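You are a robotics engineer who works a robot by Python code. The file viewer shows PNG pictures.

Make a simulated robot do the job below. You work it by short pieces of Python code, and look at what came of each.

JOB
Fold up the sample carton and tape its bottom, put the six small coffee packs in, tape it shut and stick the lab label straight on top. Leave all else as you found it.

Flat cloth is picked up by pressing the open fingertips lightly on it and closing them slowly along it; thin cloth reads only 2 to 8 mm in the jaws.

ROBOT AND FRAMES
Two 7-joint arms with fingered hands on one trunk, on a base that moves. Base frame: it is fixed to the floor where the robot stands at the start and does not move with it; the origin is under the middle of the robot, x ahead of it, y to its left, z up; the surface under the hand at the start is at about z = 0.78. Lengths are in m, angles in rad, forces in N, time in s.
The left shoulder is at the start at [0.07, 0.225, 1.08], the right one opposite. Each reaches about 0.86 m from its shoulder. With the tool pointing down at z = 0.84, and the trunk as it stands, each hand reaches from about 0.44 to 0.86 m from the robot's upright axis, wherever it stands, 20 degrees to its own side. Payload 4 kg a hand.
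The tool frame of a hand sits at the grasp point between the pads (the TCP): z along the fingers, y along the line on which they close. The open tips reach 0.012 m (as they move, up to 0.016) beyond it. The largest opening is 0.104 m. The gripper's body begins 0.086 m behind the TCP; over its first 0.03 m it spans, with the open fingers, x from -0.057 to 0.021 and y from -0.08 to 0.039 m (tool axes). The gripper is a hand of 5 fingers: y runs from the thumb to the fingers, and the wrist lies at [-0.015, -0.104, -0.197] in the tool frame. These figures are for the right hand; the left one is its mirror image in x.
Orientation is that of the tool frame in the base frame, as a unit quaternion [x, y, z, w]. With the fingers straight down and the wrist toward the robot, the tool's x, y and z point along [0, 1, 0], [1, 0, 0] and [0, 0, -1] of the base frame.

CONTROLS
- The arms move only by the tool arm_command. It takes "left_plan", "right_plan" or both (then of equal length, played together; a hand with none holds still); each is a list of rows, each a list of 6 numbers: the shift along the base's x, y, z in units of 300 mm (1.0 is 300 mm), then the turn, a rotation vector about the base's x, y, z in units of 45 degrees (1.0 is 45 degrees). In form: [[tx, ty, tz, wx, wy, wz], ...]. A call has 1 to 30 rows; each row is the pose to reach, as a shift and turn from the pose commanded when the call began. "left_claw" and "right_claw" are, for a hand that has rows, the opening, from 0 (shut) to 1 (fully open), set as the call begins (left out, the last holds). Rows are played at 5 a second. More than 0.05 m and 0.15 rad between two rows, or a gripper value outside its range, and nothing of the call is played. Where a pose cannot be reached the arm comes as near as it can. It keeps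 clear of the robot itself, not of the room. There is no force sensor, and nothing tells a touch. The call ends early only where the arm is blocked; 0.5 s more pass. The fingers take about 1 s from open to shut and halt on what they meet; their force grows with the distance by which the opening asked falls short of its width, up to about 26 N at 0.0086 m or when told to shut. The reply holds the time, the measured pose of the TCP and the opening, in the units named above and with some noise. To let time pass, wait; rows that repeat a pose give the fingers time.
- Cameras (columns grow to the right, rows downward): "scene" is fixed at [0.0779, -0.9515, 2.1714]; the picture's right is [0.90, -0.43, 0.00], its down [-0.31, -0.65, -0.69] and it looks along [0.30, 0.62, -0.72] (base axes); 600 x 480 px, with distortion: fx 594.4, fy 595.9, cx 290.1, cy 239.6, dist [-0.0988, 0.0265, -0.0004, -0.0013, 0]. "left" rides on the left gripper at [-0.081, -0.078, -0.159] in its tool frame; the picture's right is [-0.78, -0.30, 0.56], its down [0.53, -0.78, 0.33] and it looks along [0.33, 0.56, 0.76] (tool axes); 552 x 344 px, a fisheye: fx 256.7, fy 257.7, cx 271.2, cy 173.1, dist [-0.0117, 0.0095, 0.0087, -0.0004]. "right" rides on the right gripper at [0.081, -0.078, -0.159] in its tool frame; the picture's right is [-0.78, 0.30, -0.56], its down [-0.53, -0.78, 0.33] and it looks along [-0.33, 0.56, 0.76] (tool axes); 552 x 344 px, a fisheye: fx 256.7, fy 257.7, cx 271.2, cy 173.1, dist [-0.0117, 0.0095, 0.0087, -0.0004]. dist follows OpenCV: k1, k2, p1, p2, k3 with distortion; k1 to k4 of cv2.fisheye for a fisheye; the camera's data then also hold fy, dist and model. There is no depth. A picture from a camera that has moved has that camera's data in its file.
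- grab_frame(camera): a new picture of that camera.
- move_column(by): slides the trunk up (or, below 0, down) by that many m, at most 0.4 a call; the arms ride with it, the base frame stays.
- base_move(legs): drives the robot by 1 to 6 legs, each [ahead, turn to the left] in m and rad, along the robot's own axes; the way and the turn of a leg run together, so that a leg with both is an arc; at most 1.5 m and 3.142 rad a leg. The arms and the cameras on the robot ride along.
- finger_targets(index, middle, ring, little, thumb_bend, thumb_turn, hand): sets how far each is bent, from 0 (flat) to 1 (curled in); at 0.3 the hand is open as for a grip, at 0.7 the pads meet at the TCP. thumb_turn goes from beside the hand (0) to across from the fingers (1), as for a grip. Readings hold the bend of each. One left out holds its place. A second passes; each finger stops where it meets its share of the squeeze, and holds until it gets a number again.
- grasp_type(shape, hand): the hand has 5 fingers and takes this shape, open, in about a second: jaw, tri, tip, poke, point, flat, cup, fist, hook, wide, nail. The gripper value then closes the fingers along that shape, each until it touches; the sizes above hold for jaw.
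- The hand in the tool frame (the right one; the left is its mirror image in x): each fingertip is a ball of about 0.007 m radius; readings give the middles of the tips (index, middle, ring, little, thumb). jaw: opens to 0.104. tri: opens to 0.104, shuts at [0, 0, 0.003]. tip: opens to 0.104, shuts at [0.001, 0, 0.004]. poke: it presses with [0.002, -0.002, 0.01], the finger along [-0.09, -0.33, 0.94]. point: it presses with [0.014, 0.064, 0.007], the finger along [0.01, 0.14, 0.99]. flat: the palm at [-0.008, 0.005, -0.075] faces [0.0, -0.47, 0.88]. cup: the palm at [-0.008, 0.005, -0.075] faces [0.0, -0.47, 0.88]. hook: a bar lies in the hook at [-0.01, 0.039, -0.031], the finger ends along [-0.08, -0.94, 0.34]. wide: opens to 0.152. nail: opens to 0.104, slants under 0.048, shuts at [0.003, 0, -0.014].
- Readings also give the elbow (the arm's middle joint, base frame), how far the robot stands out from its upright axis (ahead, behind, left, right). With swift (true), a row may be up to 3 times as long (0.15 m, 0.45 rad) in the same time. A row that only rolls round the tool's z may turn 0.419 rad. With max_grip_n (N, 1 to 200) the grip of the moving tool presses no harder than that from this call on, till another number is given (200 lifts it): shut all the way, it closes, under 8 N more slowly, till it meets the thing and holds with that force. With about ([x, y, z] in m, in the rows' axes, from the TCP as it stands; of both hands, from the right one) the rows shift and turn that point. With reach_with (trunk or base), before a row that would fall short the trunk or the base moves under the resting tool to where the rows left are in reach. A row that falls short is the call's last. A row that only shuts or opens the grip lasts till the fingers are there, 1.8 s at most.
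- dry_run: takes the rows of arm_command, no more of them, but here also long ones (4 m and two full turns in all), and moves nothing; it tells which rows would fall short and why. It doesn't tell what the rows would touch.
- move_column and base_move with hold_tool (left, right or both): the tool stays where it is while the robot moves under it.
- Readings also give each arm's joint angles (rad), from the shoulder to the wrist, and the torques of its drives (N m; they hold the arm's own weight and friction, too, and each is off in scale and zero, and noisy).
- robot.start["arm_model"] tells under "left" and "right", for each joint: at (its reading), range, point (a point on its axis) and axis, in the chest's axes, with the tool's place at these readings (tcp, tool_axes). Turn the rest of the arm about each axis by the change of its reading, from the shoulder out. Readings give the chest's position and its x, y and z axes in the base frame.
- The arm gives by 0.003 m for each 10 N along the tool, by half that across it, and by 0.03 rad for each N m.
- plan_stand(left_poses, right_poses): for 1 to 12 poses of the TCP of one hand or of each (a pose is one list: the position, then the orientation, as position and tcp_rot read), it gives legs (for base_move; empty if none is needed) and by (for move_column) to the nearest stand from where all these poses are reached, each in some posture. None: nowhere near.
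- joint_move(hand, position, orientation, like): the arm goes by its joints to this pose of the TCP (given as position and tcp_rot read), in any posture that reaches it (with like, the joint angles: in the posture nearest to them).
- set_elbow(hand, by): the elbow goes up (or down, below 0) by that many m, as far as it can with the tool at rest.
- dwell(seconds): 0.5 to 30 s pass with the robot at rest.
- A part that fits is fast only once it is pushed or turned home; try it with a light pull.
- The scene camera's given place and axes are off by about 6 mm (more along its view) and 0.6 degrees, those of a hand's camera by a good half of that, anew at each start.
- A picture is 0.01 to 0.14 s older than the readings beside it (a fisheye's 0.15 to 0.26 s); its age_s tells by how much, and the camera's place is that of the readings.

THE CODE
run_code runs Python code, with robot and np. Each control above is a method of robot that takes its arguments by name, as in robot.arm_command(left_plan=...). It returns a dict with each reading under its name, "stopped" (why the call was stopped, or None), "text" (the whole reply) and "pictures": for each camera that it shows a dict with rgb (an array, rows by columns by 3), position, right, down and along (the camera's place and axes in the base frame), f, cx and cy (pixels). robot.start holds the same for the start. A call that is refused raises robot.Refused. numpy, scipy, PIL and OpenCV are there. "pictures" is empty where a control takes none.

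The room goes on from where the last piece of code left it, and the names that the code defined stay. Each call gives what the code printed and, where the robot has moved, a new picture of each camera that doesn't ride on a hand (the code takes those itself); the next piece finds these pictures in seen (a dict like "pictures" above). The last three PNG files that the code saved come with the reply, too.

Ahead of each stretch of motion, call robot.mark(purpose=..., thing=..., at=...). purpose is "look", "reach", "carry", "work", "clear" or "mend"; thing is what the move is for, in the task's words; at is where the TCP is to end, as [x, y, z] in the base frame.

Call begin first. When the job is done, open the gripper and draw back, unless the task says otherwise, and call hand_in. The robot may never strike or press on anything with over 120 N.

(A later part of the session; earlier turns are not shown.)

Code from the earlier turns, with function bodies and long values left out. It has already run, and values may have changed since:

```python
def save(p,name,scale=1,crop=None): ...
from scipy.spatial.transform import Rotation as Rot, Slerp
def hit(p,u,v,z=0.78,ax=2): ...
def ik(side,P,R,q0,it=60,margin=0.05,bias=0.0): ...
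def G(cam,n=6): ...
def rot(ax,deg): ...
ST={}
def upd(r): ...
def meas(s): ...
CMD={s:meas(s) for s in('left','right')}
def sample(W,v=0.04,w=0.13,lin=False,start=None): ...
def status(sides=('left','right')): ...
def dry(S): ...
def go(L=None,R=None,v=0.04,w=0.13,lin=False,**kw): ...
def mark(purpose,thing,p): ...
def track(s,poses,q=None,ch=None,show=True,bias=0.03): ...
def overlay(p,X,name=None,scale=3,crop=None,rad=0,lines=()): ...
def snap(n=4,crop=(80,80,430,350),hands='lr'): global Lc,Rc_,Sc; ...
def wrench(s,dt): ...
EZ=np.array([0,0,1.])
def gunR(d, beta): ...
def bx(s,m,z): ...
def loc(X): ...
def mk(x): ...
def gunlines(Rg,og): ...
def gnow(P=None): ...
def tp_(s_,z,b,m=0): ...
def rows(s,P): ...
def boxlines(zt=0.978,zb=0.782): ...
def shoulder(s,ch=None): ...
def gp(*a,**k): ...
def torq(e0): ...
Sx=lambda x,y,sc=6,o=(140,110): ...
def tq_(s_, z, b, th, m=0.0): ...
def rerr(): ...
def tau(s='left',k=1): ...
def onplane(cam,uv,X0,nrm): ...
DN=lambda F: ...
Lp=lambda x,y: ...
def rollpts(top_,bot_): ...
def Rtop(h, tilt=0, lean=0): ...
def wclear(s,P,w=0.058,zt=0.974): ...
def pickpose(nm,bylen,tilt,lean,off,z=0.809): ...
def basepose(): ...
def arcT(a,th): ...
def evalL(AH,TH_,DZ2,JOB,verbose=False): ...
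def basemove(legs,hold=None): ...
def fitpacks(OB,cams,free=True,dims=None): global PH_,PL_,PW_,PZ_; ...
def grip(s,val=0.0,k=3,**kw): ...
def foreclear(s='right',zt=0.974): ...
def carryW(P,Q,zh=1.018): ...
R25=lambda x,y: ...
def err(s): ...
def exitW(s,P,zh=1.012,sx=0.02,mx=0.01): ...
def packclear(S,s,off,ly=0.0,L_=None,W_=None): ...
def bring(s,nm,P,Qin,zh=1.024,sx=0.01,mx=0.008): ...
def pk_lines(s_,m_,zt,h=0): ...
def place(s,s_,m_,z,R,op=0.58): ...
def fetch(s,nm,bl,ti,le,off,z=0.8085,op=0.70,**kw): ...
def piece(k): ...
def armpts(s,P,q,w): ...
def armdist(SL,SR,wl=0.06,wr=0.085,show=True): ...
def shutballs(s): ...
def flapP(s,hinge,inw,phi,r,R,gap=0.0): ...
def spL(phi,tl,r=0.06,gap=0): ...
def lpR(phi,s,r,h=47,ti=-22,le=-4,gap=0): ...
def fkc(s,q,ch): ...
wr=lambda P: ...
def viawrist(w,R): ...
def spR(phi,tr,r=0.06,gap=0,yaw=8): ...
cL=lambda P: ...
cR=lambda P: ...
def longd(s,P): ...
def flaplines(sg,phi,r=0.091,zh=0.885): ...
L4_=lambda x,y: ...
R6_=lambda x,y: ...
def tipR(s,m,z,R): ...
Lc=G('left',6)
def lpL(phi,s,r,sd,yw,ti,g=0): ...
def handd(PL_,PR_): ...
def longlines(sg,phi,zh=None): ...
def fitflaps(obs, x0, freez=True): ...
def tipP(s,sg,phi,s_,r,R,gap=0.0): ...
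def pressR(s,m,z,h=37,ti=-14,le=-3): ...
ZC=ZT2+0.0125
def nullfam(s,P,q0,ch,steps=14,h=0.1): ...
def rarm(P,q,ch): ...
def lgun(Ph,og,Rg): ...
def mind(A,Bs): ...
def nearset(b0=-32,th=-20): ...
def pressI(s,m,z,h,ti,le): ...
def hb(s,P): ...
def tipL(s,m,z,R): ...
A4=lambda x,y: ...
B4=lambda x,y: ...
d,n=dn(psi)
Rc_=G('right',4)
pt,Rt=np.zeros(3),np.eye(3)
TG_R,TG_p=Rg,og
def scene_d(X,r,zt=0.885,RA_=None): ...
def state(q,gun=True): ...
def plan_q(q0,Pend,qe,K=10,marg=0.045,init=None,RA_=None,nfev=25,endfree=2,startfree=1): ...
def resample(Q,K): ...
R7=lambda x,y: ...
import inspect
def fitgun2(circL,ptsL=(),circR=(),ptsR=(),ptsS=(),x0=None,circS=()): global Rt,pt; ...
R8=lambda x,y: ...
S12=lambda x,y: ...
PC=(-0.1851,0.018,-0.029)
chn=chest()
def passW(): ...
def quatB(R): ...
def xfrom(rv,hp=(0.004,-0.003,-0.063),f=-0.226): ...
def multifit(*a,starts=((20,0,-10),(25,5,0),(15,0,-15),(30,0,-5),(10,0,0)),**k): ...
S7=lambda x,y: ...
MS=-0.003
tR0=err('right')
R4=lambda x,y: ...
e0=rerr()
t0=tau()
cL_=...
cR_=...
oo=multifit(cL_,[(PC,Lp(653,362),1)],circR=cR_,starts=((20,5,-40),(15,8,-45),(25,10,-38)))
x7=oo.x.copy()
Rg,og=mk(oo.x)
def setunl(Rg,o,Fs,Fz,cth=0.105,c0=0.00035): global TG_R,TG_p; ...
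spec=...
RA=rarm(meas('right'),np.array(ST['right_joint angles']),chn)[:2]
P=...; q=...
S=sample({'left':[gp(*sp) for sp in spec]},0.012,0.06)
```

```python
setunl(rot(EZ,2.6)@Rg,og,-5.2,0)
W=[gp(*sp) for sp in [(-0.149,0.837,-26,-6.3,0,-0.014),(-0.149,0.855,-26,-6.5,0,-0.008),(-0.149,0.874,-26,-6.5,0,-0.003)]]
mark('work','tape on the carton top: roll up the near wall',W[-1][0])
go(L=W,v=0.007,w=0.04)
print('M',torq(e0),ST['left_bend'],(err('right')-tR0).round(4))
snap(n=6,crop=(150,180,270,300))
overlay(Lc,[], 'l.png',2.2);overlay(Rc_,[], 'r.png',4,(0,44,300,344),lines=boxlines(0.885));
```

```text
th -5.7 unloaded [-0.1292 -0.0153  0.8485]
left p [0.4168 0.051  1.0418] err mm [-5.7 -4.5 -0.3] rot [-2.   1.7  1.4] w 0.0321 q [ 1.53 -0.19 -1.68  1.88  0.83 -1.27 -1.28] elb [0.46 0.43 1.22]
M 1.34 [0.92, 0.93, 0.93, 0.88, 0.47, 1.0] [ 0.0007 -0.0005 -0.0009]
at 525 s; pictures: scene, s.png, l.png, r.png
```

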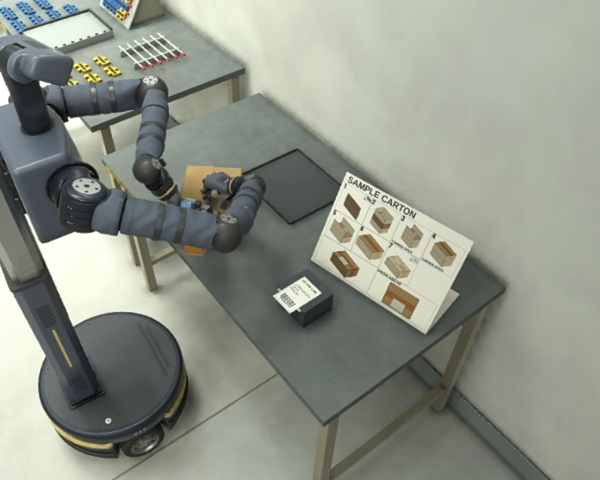

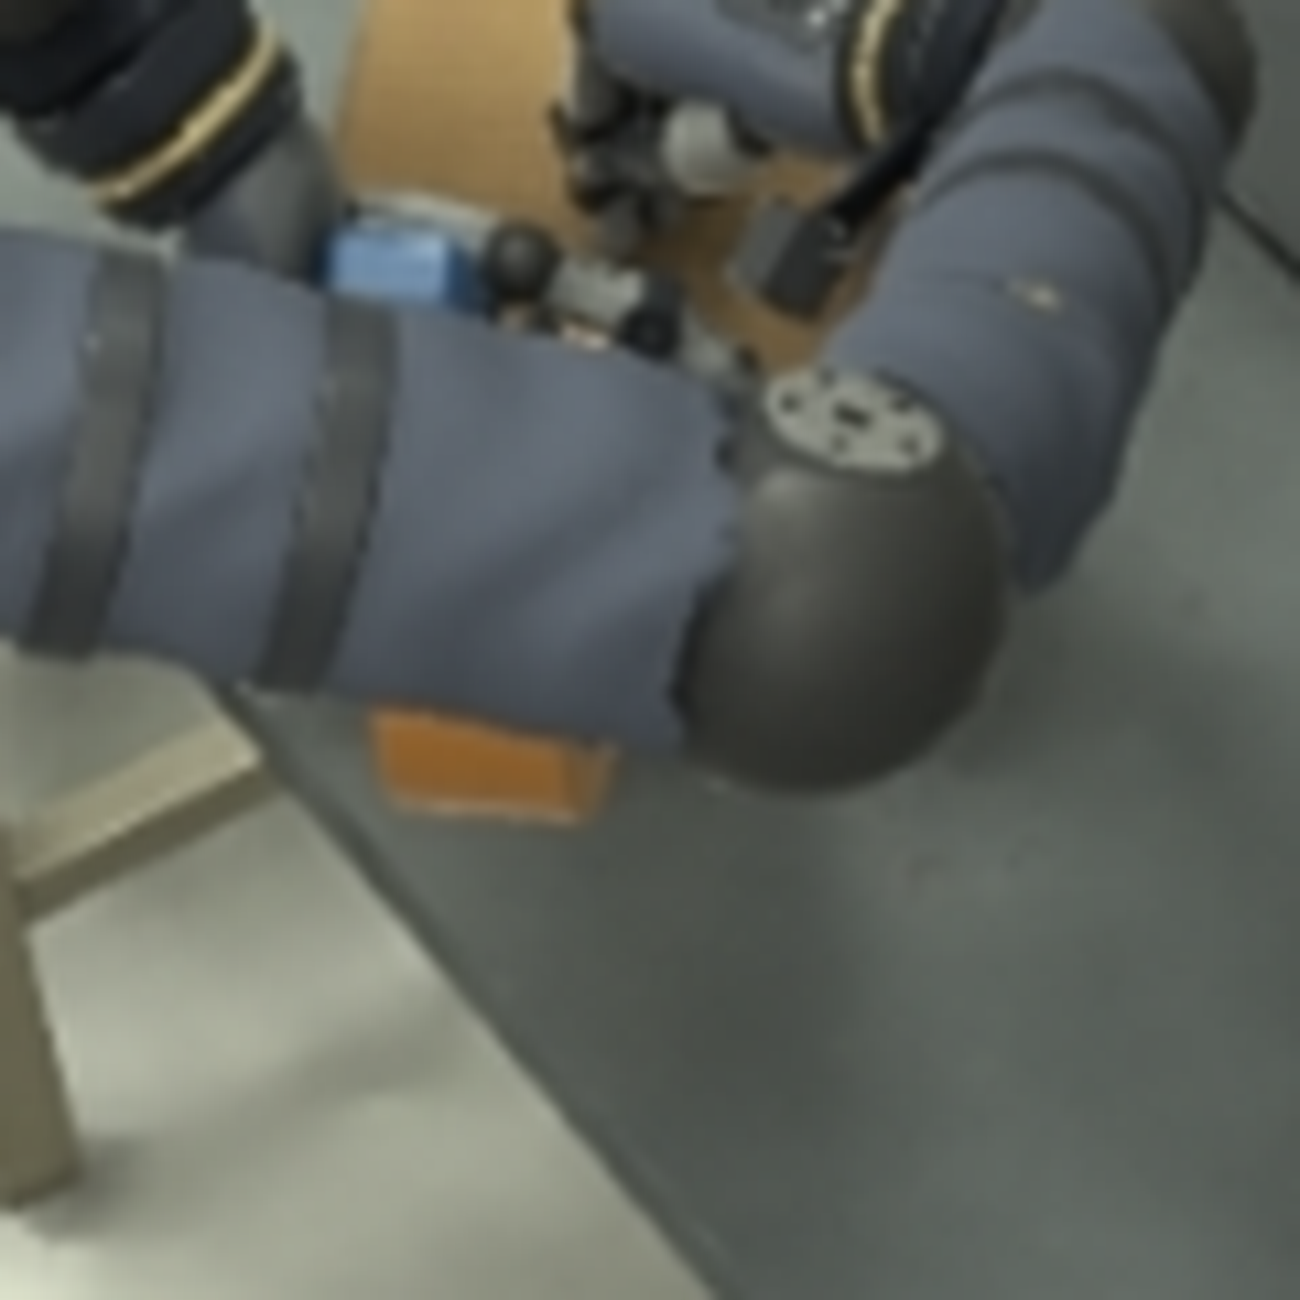

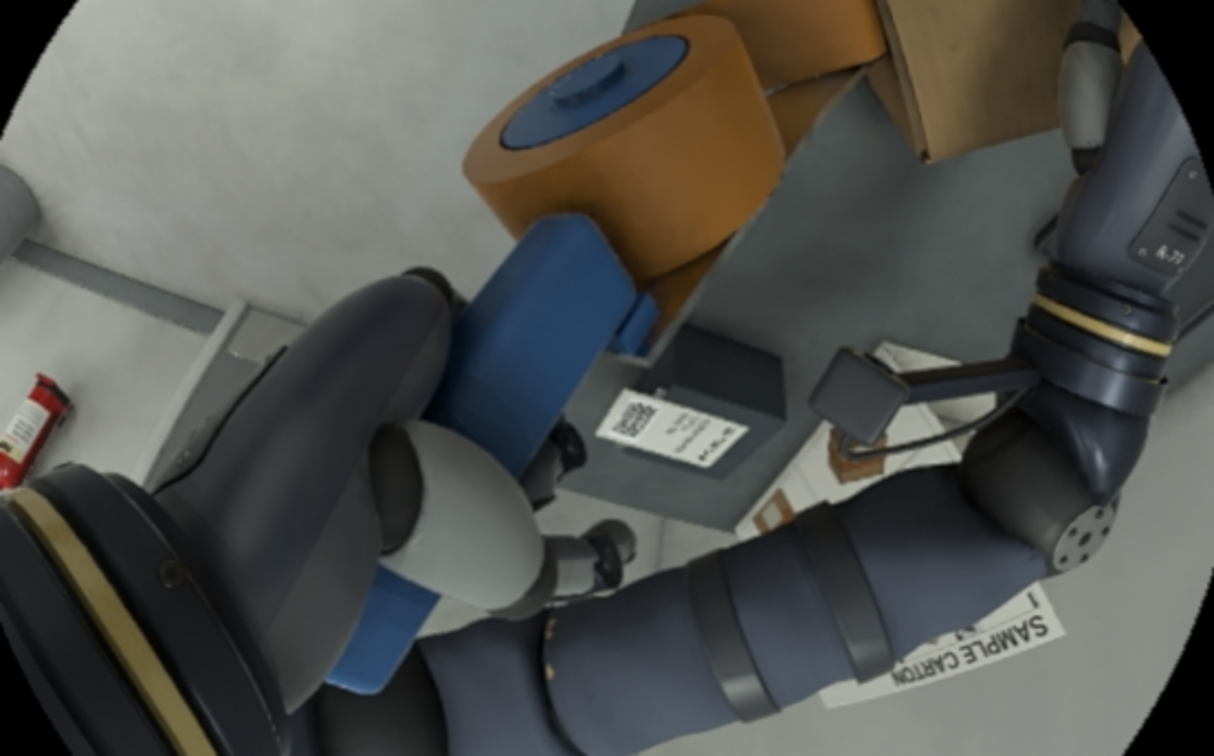

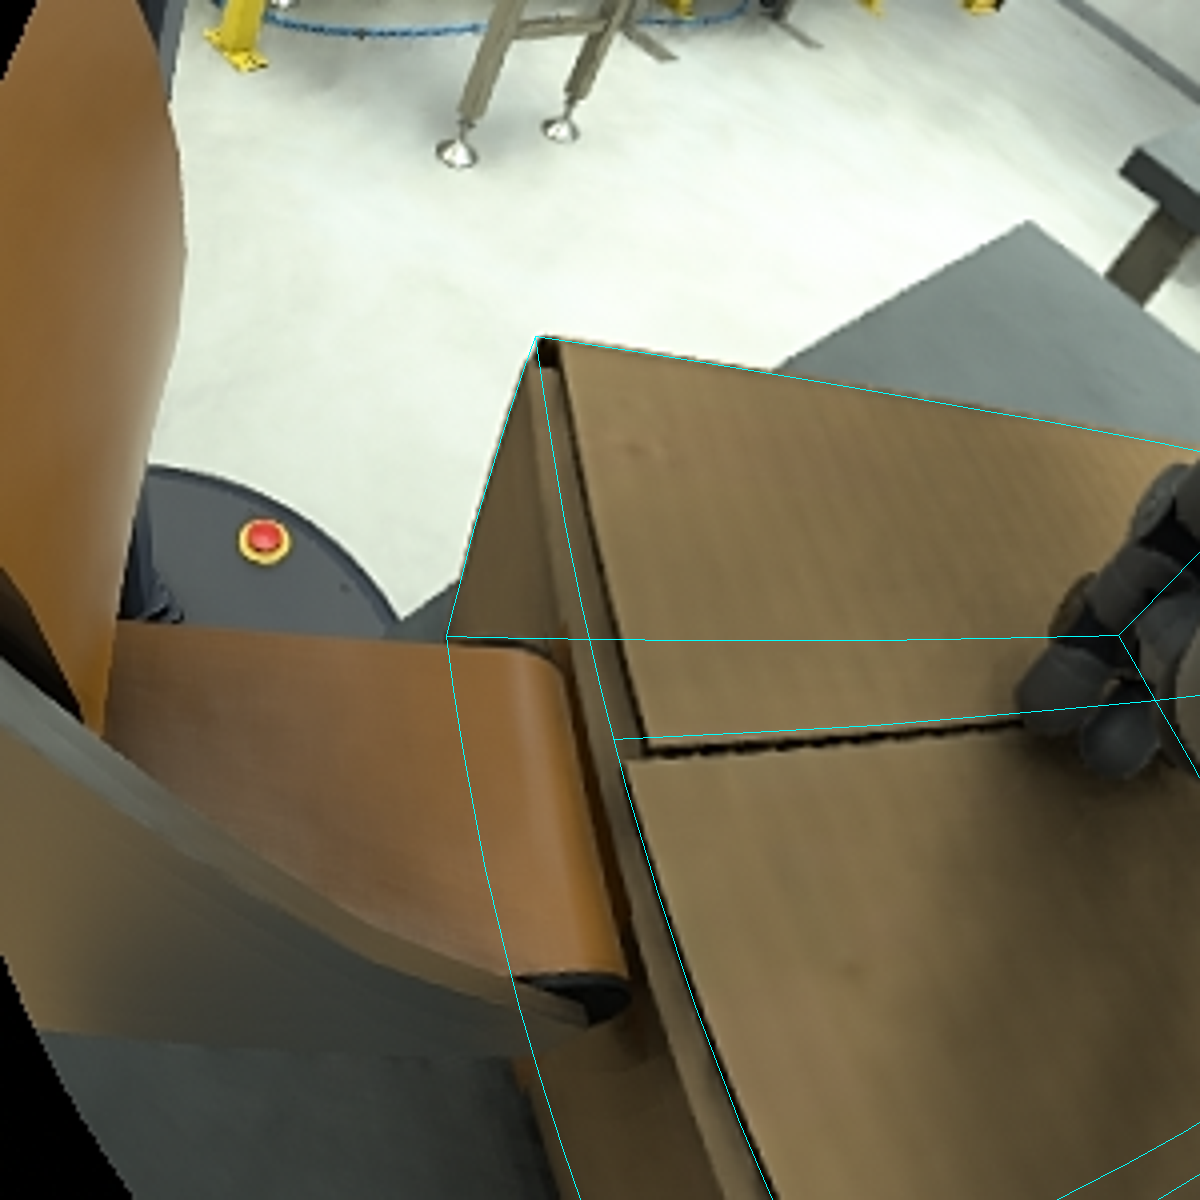

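```python
cL_=rollpts([(463,172),(480,184),(555,166),(635,126),(705,76),(738,32),(715,15),(655,25),(585,56),(505,112)],[(660,277),(715,251),(760,212),(785,170)])
cR_=[(((0,0),0.0123,-0.025),[R4(*p) for p in [(515,978),(570,972),(628,990),(600,1023)]]),(((0,0),0.0123,0.026),[R4(*p) for p in [(445,641),(500,642),(548,660)]])]
oo=fitgun2(cL_,[(PC,Lp(650,361),1)],circR=cR_,x0=x7);x8=oo.x.copy();Rg,og=mk(oo.x)
im=Rc_['rgb'].astype(float);im=np.clip((im/255)**0.7*255*1.25,0,255).astype(np.uint8);Rb_=dict(Rc_);Rb_['rgb']=im
save(Rb_,'r.png',9,(100,190,200,330))
im=Lc['rgb'].astype(float);im=np.clip((im/255)**0.7*255*1.25,0,255).astype(np.uint8);Lb_=dict(Lc);Lb_['rgb']=im
save(Lb_,'l.png',10,(330,0,450,90))
```

```text
[-0.1854  0.1238 -0.0025] [  9.4  15.4 -43.4] rms mm 0.9 roller [-0.1489 -0.0071  0.8707] lean -25.8 axis [ 0.062  0.998 -0.007]
at 525 s; pictures: r.png, l.png
```

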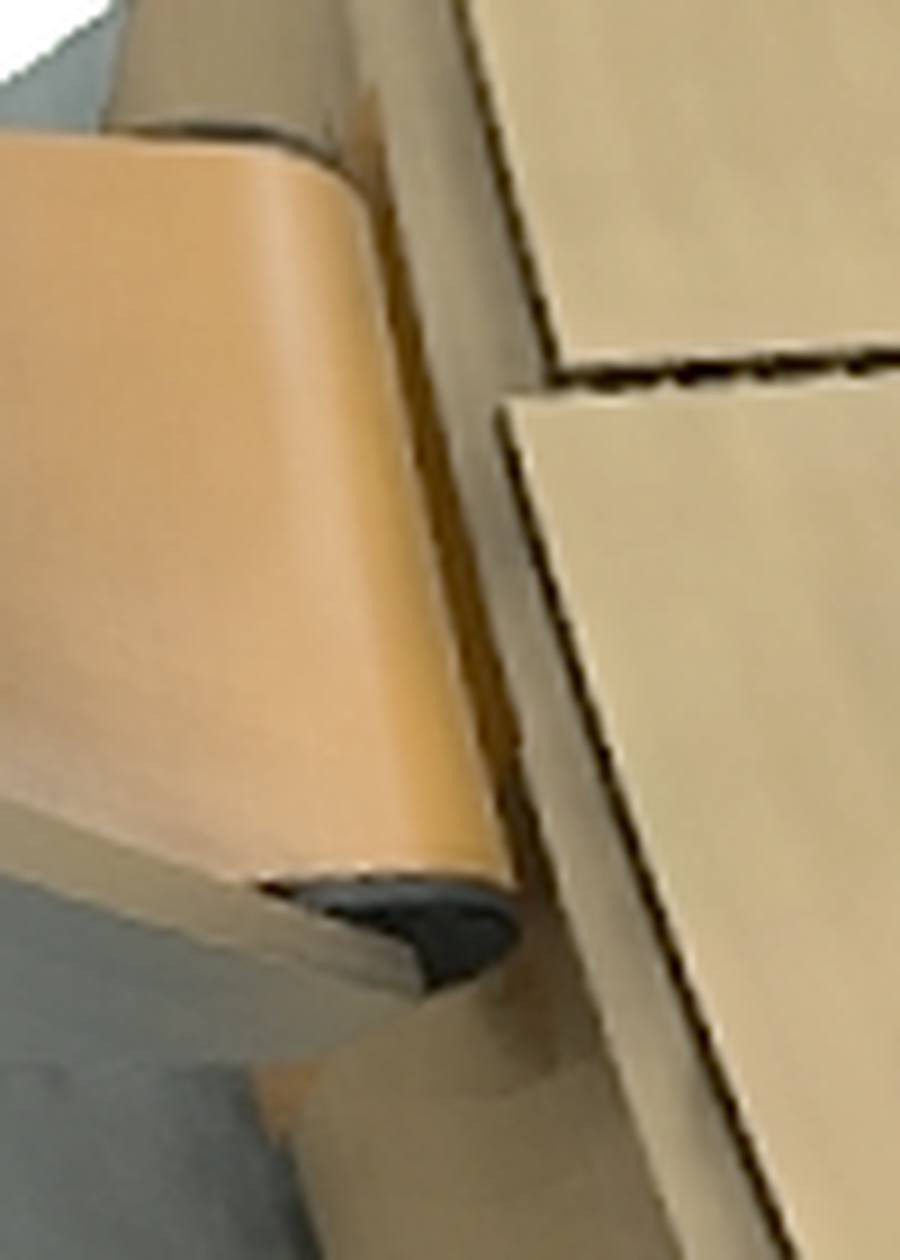

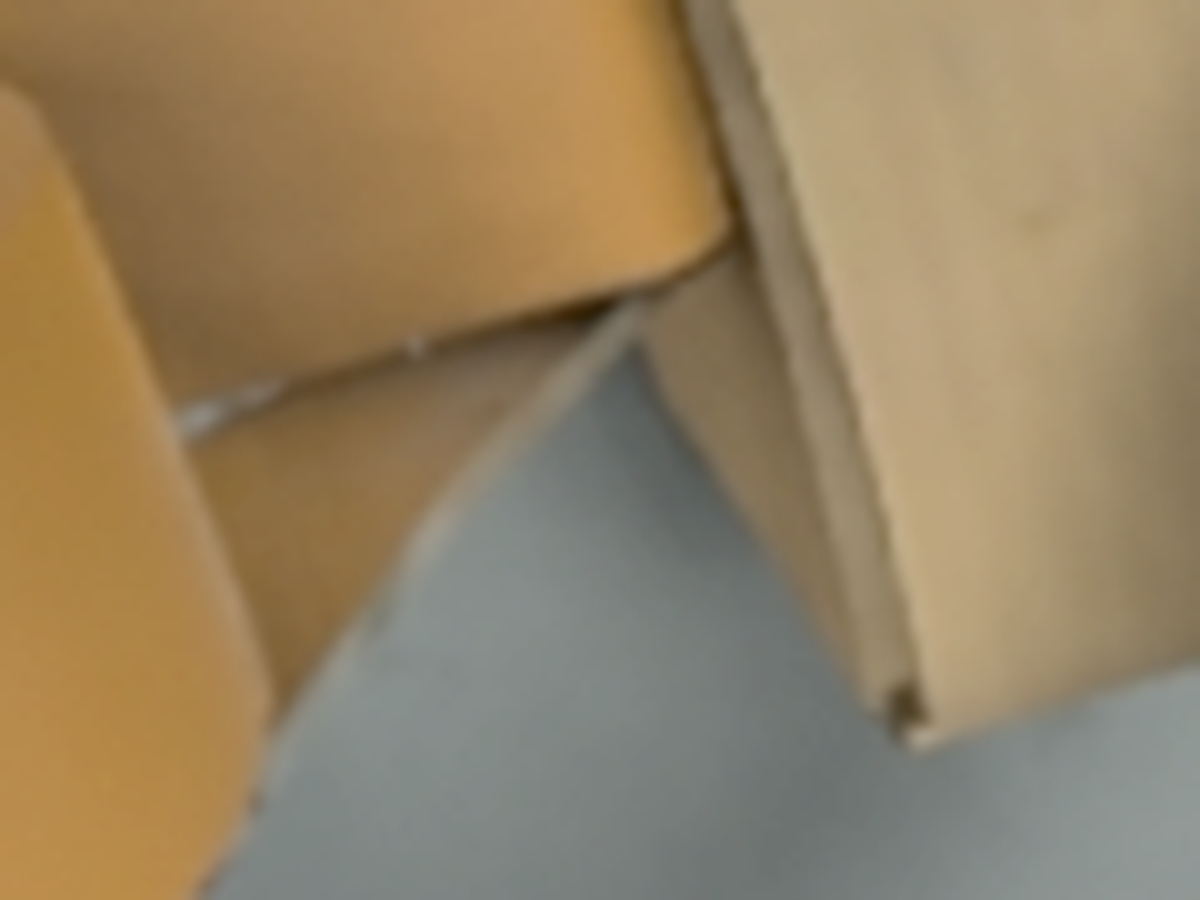

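```python
setunl(rot(EZ,1.5)@Rg,og,-6.3,-1.0)
spec=[(-0.1487,0.882,-26,-6.3,-0.3,-0.004),(-0.1465,0.889,-23,-5.5,3.0,-0.003),(-0.142,0.8935,-13,-4.5,5.7,-0.003),(-0.135,0.897,0,-2.5,8,-0.003),(-0.120,ZC,7,-2,10,-0.003)]
W=[gp(*sp) for sp in spec]
mark('work','tape on the carton top: roll over the near rim',W[-1][0])
go(L=W,v=0.02,w=0.08)
print('M',torq(e0),ST['left_bend'],(err('right')-tR0).round(4),DN(wrench('left',tau()-t0)))
snap(n=6,crop=(130,110,290,280))
overlay(Lc,[], 'l.png',2.2);overlay(Rc_,[], 'r.png',4,(0,44,300,344),lines=boxlines(0.885));
```

```text
th -7.7 unloaded [-0.1229 -0.0071  0.8894]
left p [0.5096 0.1612 1.1087] err mm [-3.6 -2.4  3.2] rot [0.2 0.5 0.8] w 0.0326 q [ 1.3   0.46 -1.33  2.08  1.16 -0.8  -1.6 ] elb [0.46 0.64 1.16]
M -0.11 [0.92, 0.93, 0.93, 0.91, 0.47, 1.0] [ 0.0007 -0.0004 -0.0011] [-6.3  2.1 -0.3]
at 527 s; pictures: scene, s.png, l.png, r.png
```

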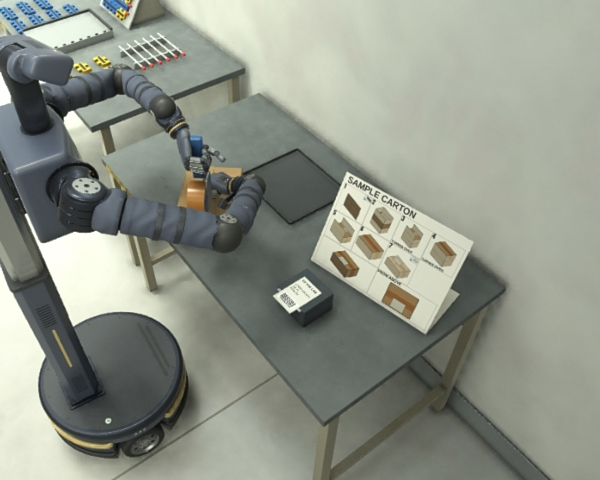

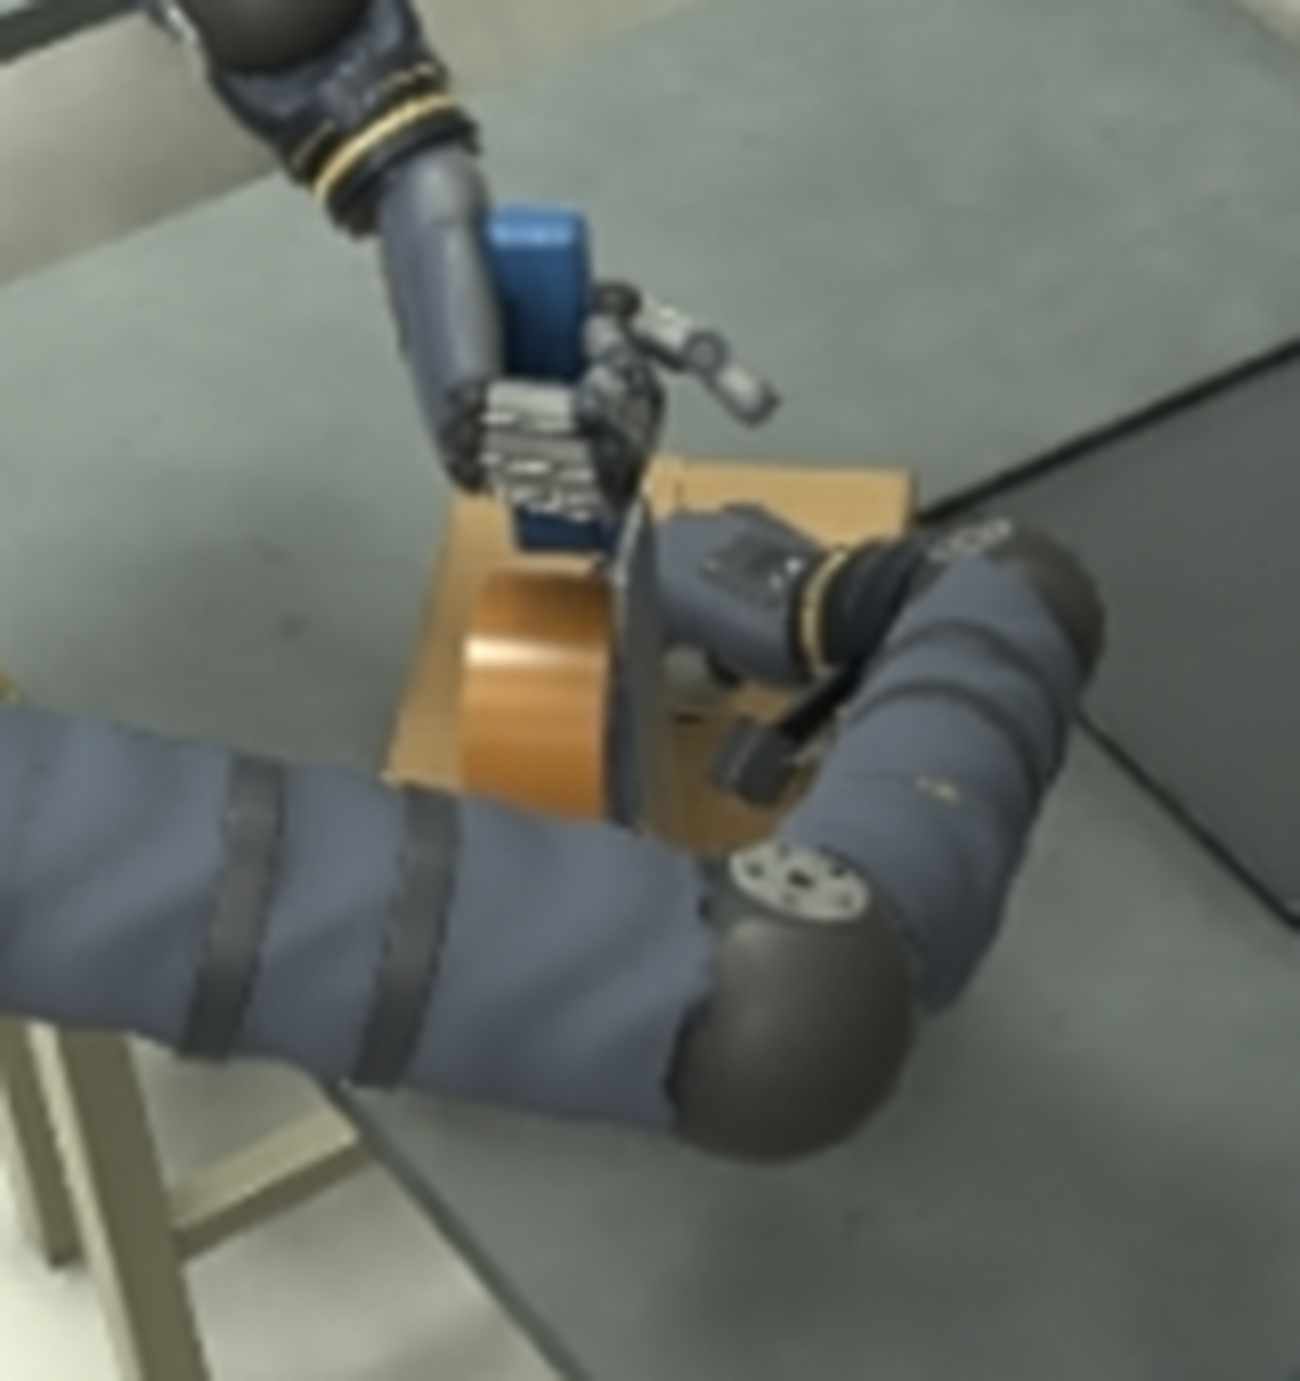

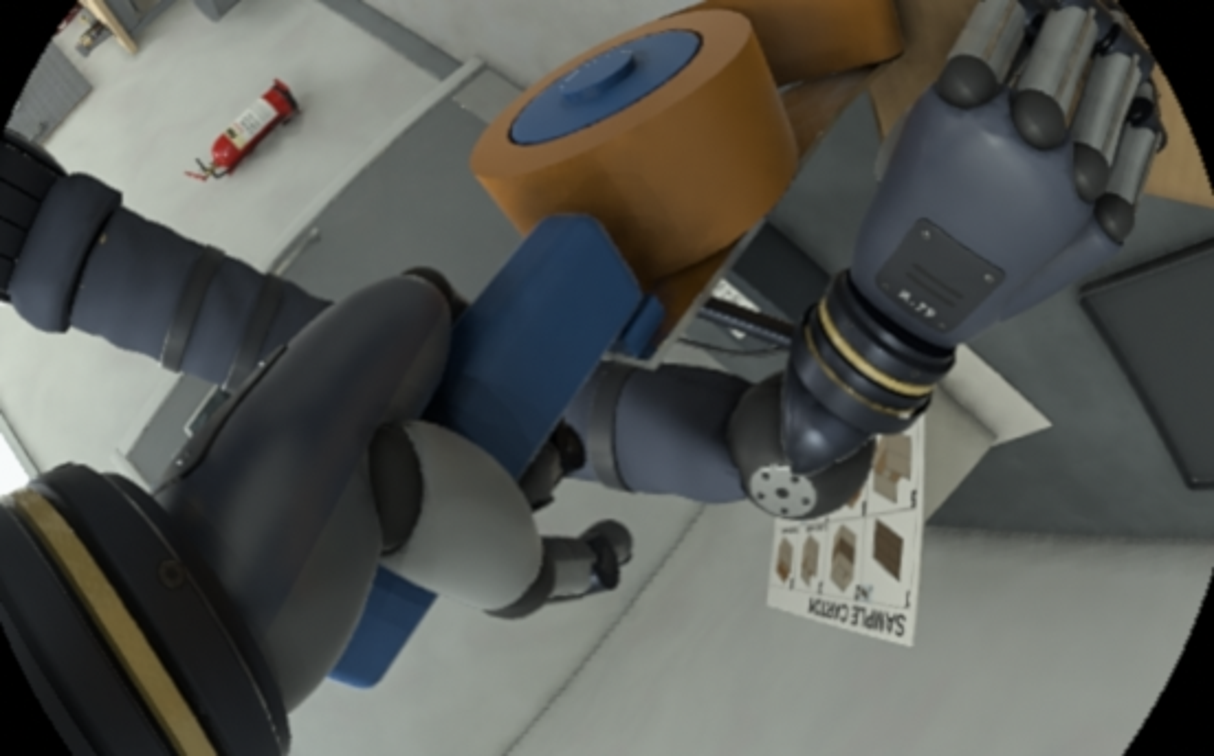

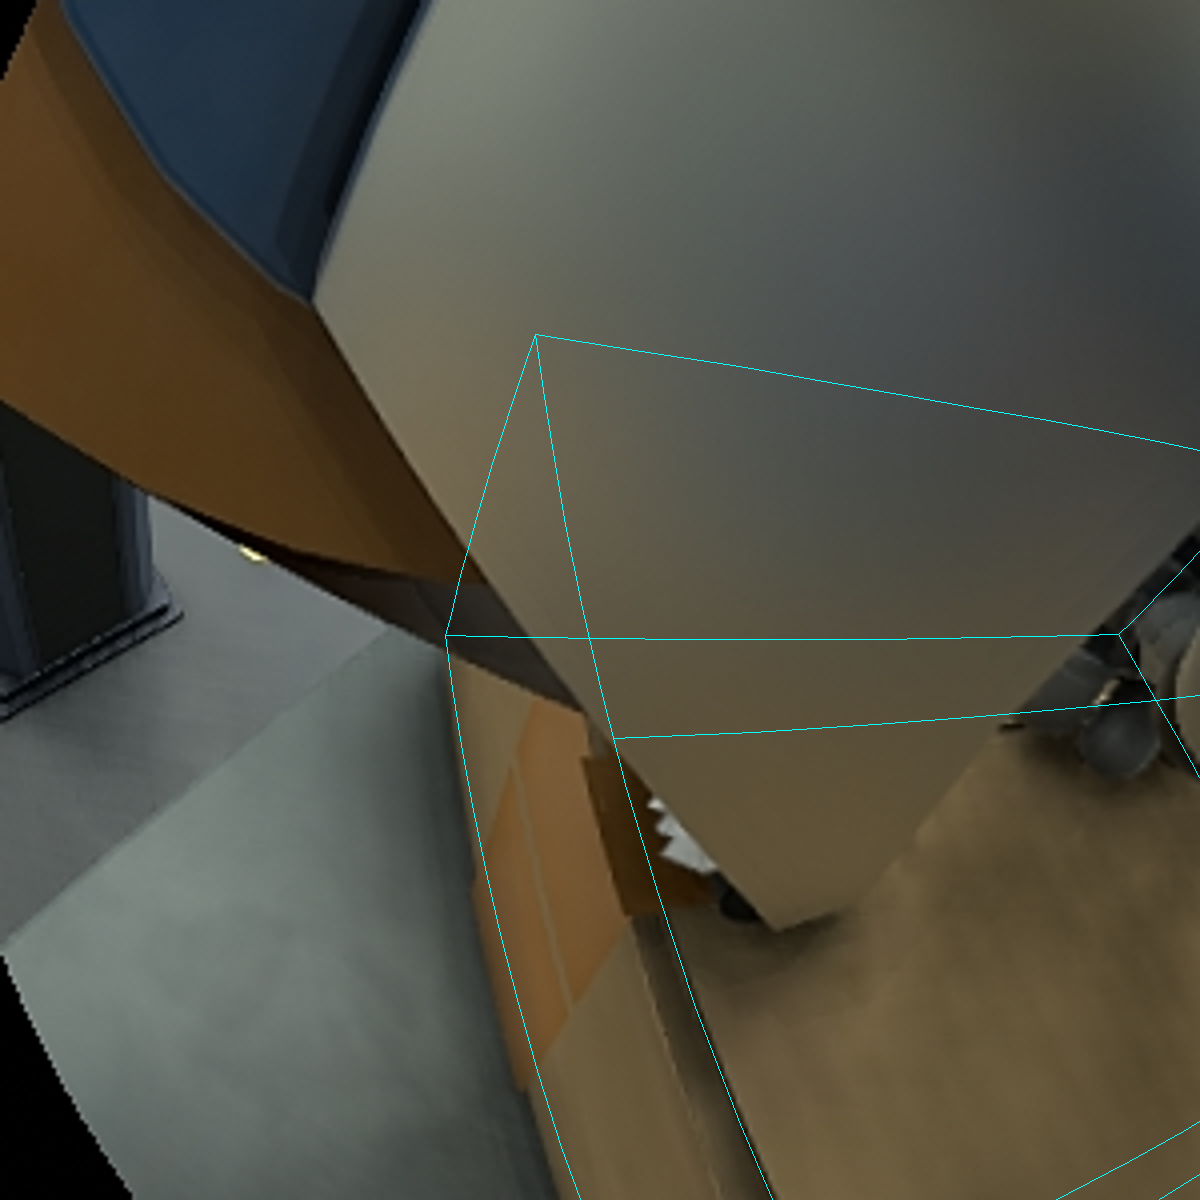

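```python
S8=lambda x,y:Sx(x,y,1300/160,(130,110))
cL_=rollpts([(471,163),(488,177),(565,160),(645,121),(715,70),(750,27),(725,9),(665,19),(595,50),(513,105)],[(665,275),(722,249),(770,207),(796,165)])
oo=fitgun2(cL_,[(PC,Lp(654,364),1)],circR=[(((0,0),0.0123,-0.025),[R4(*p) for p in [(718,885),(722,912),(750,920)]])],ptsS=[((-0.299,0.031,0),S8(538,222),0.6)],x0=x8);x9=oo.x.copy();Rg,og=mk(oo.x)
print(loc(gnow(CMD['left'])[0]))
overlay(Lc,[og+Rg@PC], 'l.png',2.2,lines=gunlines(Rg,og));overlay(Rc_,[], 'r.png',9,(120,190,260,320),lines=gunlines(Rg,og));
print([loc(onplane(Rc_,R4(*p),bx(-0.137,0,0.8),d)).tolist() for p in [(516,762),(573,1007),(627,917),(512,770),(569,1017)]])
print([loc(hit(Rc_,*R4(*p),0.885)).tolist() for p in [(627,915),(715,907),(585,760),(778,930)]])
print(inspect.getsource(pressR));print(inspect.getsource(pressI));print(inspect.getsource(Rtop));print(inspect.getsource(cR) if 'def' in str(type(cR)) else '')
```

```text
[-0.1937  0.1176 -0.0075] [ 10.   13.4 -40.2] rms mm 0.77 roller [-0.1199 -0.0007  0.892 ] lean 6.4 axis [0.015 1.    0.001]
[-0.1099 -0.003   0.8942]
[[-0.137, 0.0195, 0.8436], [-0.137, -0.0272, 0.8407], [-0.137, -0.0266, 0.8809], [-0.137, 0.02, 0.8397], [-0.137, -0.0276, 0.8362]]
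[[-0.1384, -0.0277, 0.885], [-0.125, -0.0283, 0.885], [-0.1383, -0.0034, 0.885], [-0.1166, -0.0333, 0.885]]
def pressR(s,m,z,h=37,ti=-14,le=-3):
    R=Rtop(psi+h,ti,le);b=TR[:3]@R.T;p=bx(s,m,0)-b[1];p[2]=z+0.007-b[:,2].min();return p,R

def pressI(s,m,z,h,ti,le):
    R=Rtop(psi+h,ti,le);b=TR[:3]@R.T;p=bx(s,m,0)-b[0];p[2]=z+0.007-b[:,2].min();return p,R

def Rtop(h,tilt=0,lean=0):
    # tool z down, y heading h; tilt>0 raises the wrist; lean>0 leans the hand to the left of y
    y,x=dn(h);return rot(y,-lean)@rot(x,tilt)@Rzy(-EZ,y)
at 527 s; pictures: l.png, r.png
```

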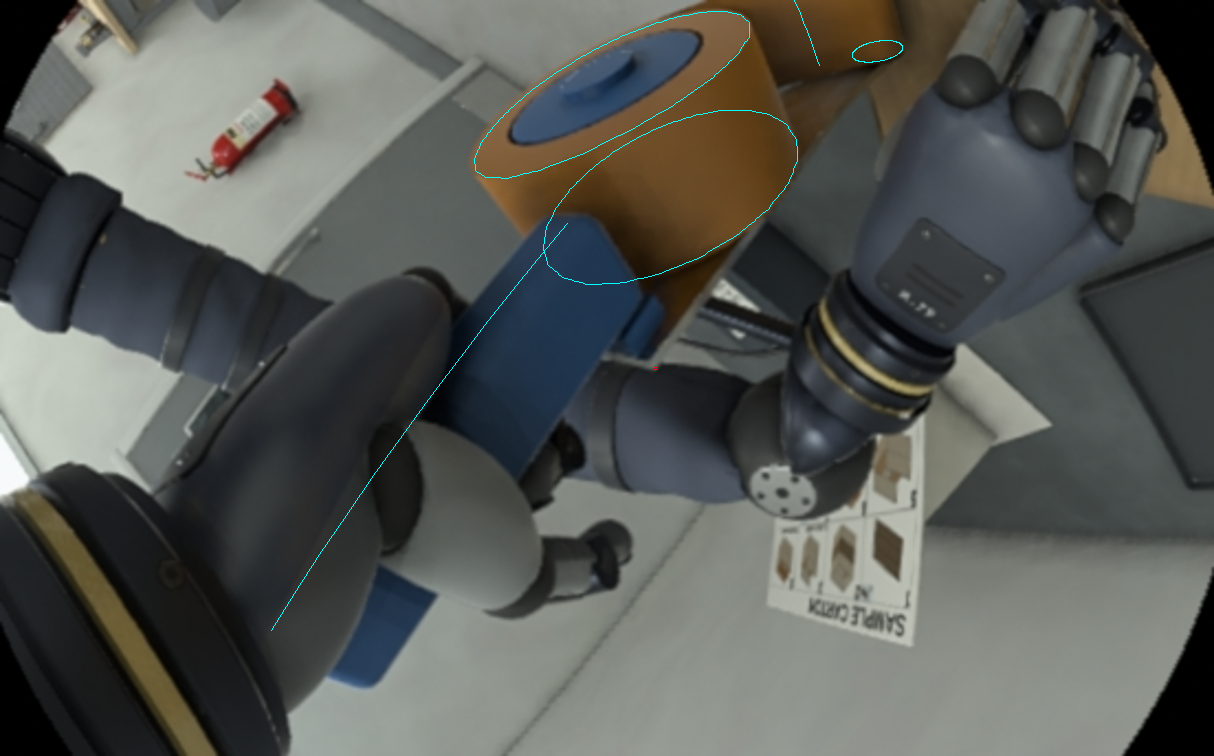

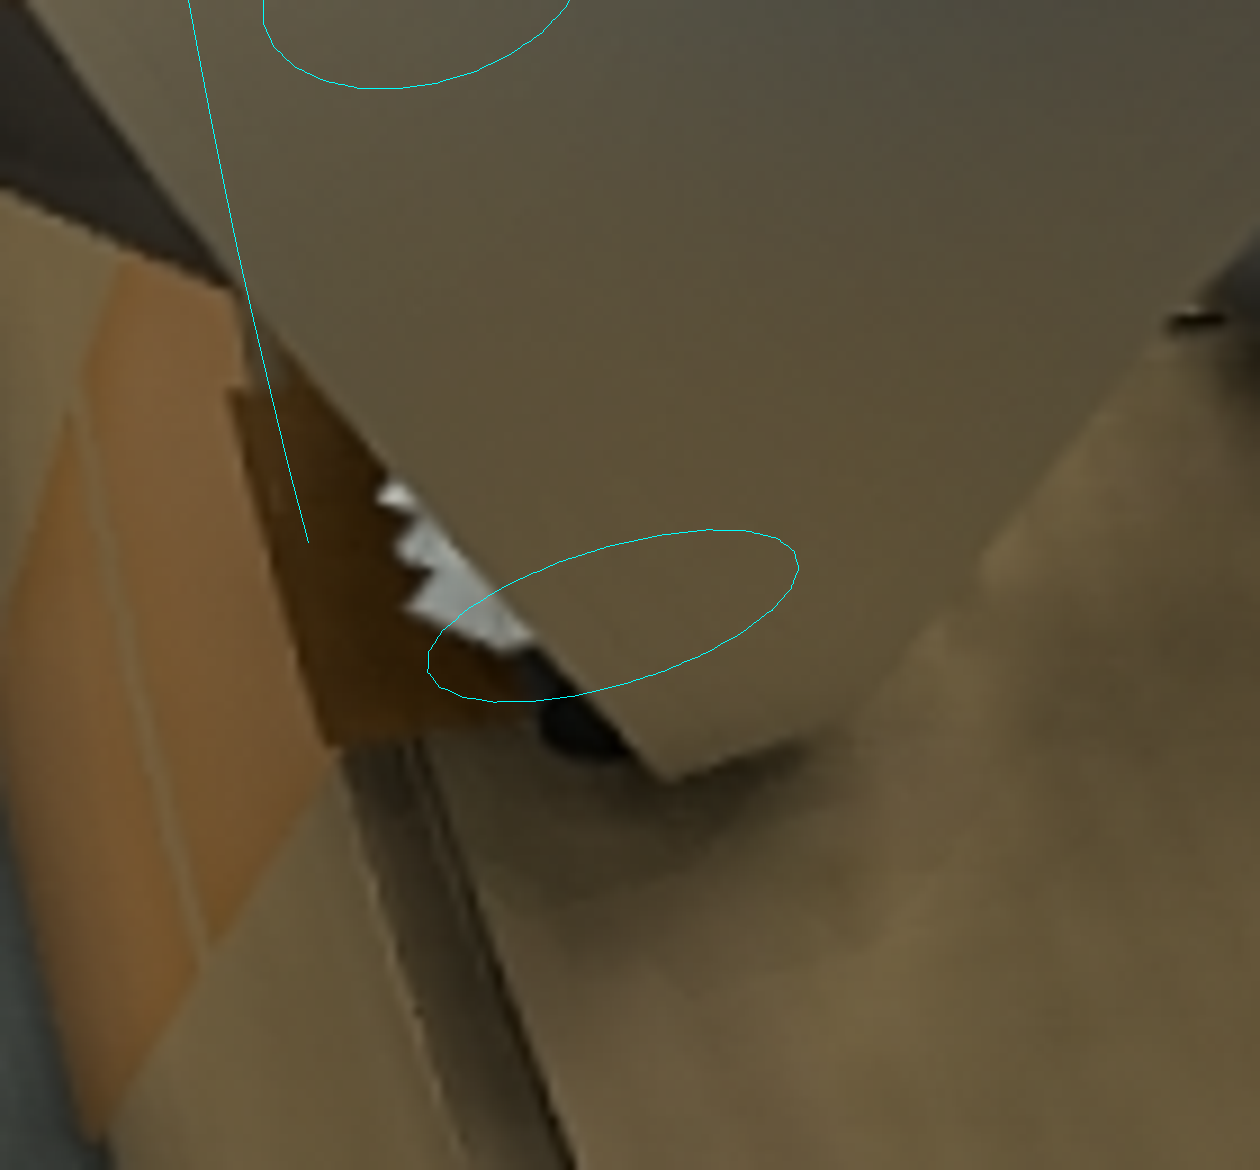

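```python
TGa=(TG_R.copy(),TG_p.copy())
pR,RR=CMD['right'];dR=0.056*d-0.068*n
Pside=(pR+dR+0.003*EZ,RR)
qR=track('right',sample({'right':[(pR+0.02*EZ,RR),(Pside[0]+0.02*EZ,RR),Pside]},0.02)['right'],show=False)[-1]
print(qR[0].round(2),qR[1],qR[3].round(2))
RA2=rarm((meas('right')[0]+dR,meas('right')[1]),qR[0],chn)[:2]
spec=[(-0.115,ZC,9,-1,14,-0.003),(-0.09,ZC,17,-1,13,-0.003),(-0.05,ZC,23,-1,13,-0.003),(0.0,ZC,25,-1,13,-0.003),(0.05,ZC,26,-1,12,-0.003),(0.105,ZC,28,-1,11,-0.003),(0.125,ZC,30,-1,10,-0.003)]
q=np.array(ST['left_joint angles'])
for sp in spec:
    P=gp(*sp);q,e,a,el=ik('left',chn[1].T@(P[0]-chn[0]),chn[1].T@P[1],q,it=40,bias=0.04);P_,X,rr,own=state(q,gun=False)
    print(sp[:3],q.round(2),round(e,3),[round(float(v.min()),3) for v in scene_d(X,rr,RA_=RA2)],mind(RA2,[lgun(P,bx(sp[0],sp[5],sp[1]),gunR(d,sp[2]))]),np.linalg.norm(P[0]+P[1]@[0.015,-0.104,-0.197]-shoulder('left')).round(3))
W=[gp(*sp) for sp in spec]
for th in (11,25,40):
    W2=W+[tp_(0.158,0.913,45),tp_(0.17,0.86,50),tq_(0.146,0.838,53,th),tq_(0.149,0.83,25,th-2)]
    print(th,np.linalg.norm(W2[-2][0]+W2[-2][1]@[0.015,-0.104,-0.197]-shoulder('left')).round(3),robot.dry_run(left_plan=rows('left',W2))['text'].split('\n')[0][:330])
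Sc=G('scene',8);save(Sc,'s.png',7,(300,160,490,345))
```

```text
[ 1.04  0.22 -1.08  0.75  2.04 -1.45 -1.58] 9.774738867905905e-06 [0.39 0.02 1.08]
(-0.115, 0.8975, 9) [ 1.29  0.51 -1.32  2.06  1.27 -0.74 -1.7 ] 0.0 [0.196, 0.299, 0.252, 0.204, 0.086] [(0.063, 11)] 0.366
(-0.09, 0.8975, 17) [ 1.19  0.63 -1.2   2.    1.55 -0.7  -2.  ] 0.0 [0.195, 0.298, 0.212, 0.234, 0.103] [(0.058, 24)] 0.382
(-0.05, 0.8975, 23) [ 0.98  0.67 -0.94  1.88  1.75 -0.85 -2.29] 0.0 [0.182, 0.263, 0.171, 0.256, 0.084] [(0.028, 33)] 0.411
(0.0, 0.8975, 25) [ 0.86  0.64 -0.71  1.75  1.81 -1.05 -2.45] 0.0 [0.185, 0.236, 0.155, 0.246, 0.089] [(0.01, 33)] 0.442
(0.05, 0.8975, 26) [ 0.82  0.58 -0.53  1.6   1.83 -1.23 -2.56] 0.0 [0.189, 0.223, 0.156, 0.238, 0.112] [(0.01, 33)] 0.476
(0.105, 0.8975, 28) [ 0.85  0.55 -0.42  1.38  1.86 -1.4  -2.69] 0.0 [0.189, 0.227, 0.166, 0.239, 0.146] [(0.044, 37)] 0.521
(0.125, 0.8975, 30) [ 0.87  0.53 -0.37  1.26  1.87 -1.47 -2.75] 0.0 [0.193, 0.231, 0.173, 0.24, 0.162] [(0.06, 37)] 0.543
11 0.679 left hand would fall short: row 9, 10, 11 (row 9: joint 7 at its end (1 is at the shoulder); short by 0.043 m and 0.07 rad; another posture of the arm reaches the last pose; with reach_with the robot looks for a place from which the rows are in reach)
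25 0.685 left hand would fall short: row 9, 10, 11 (row 9: joint 7 at its end (1 is at the shoulder); short by 0.043 m and 0.07 rad; another posture of the arm reaches the last pose; with reach_with the robot looks for a place from which the rows are in reach)
40 0.684 left hand would fall short: row 9, 10, 11 (row 9: joint 7 at its end (1 is at the shoulder); short by 0.043 m and 0.07 rad; another posture of the arm reaches the last pose; with reach_with the robot looks for a place from which the rows are in reach)
at 527 s; pictures: scene, s.png
```

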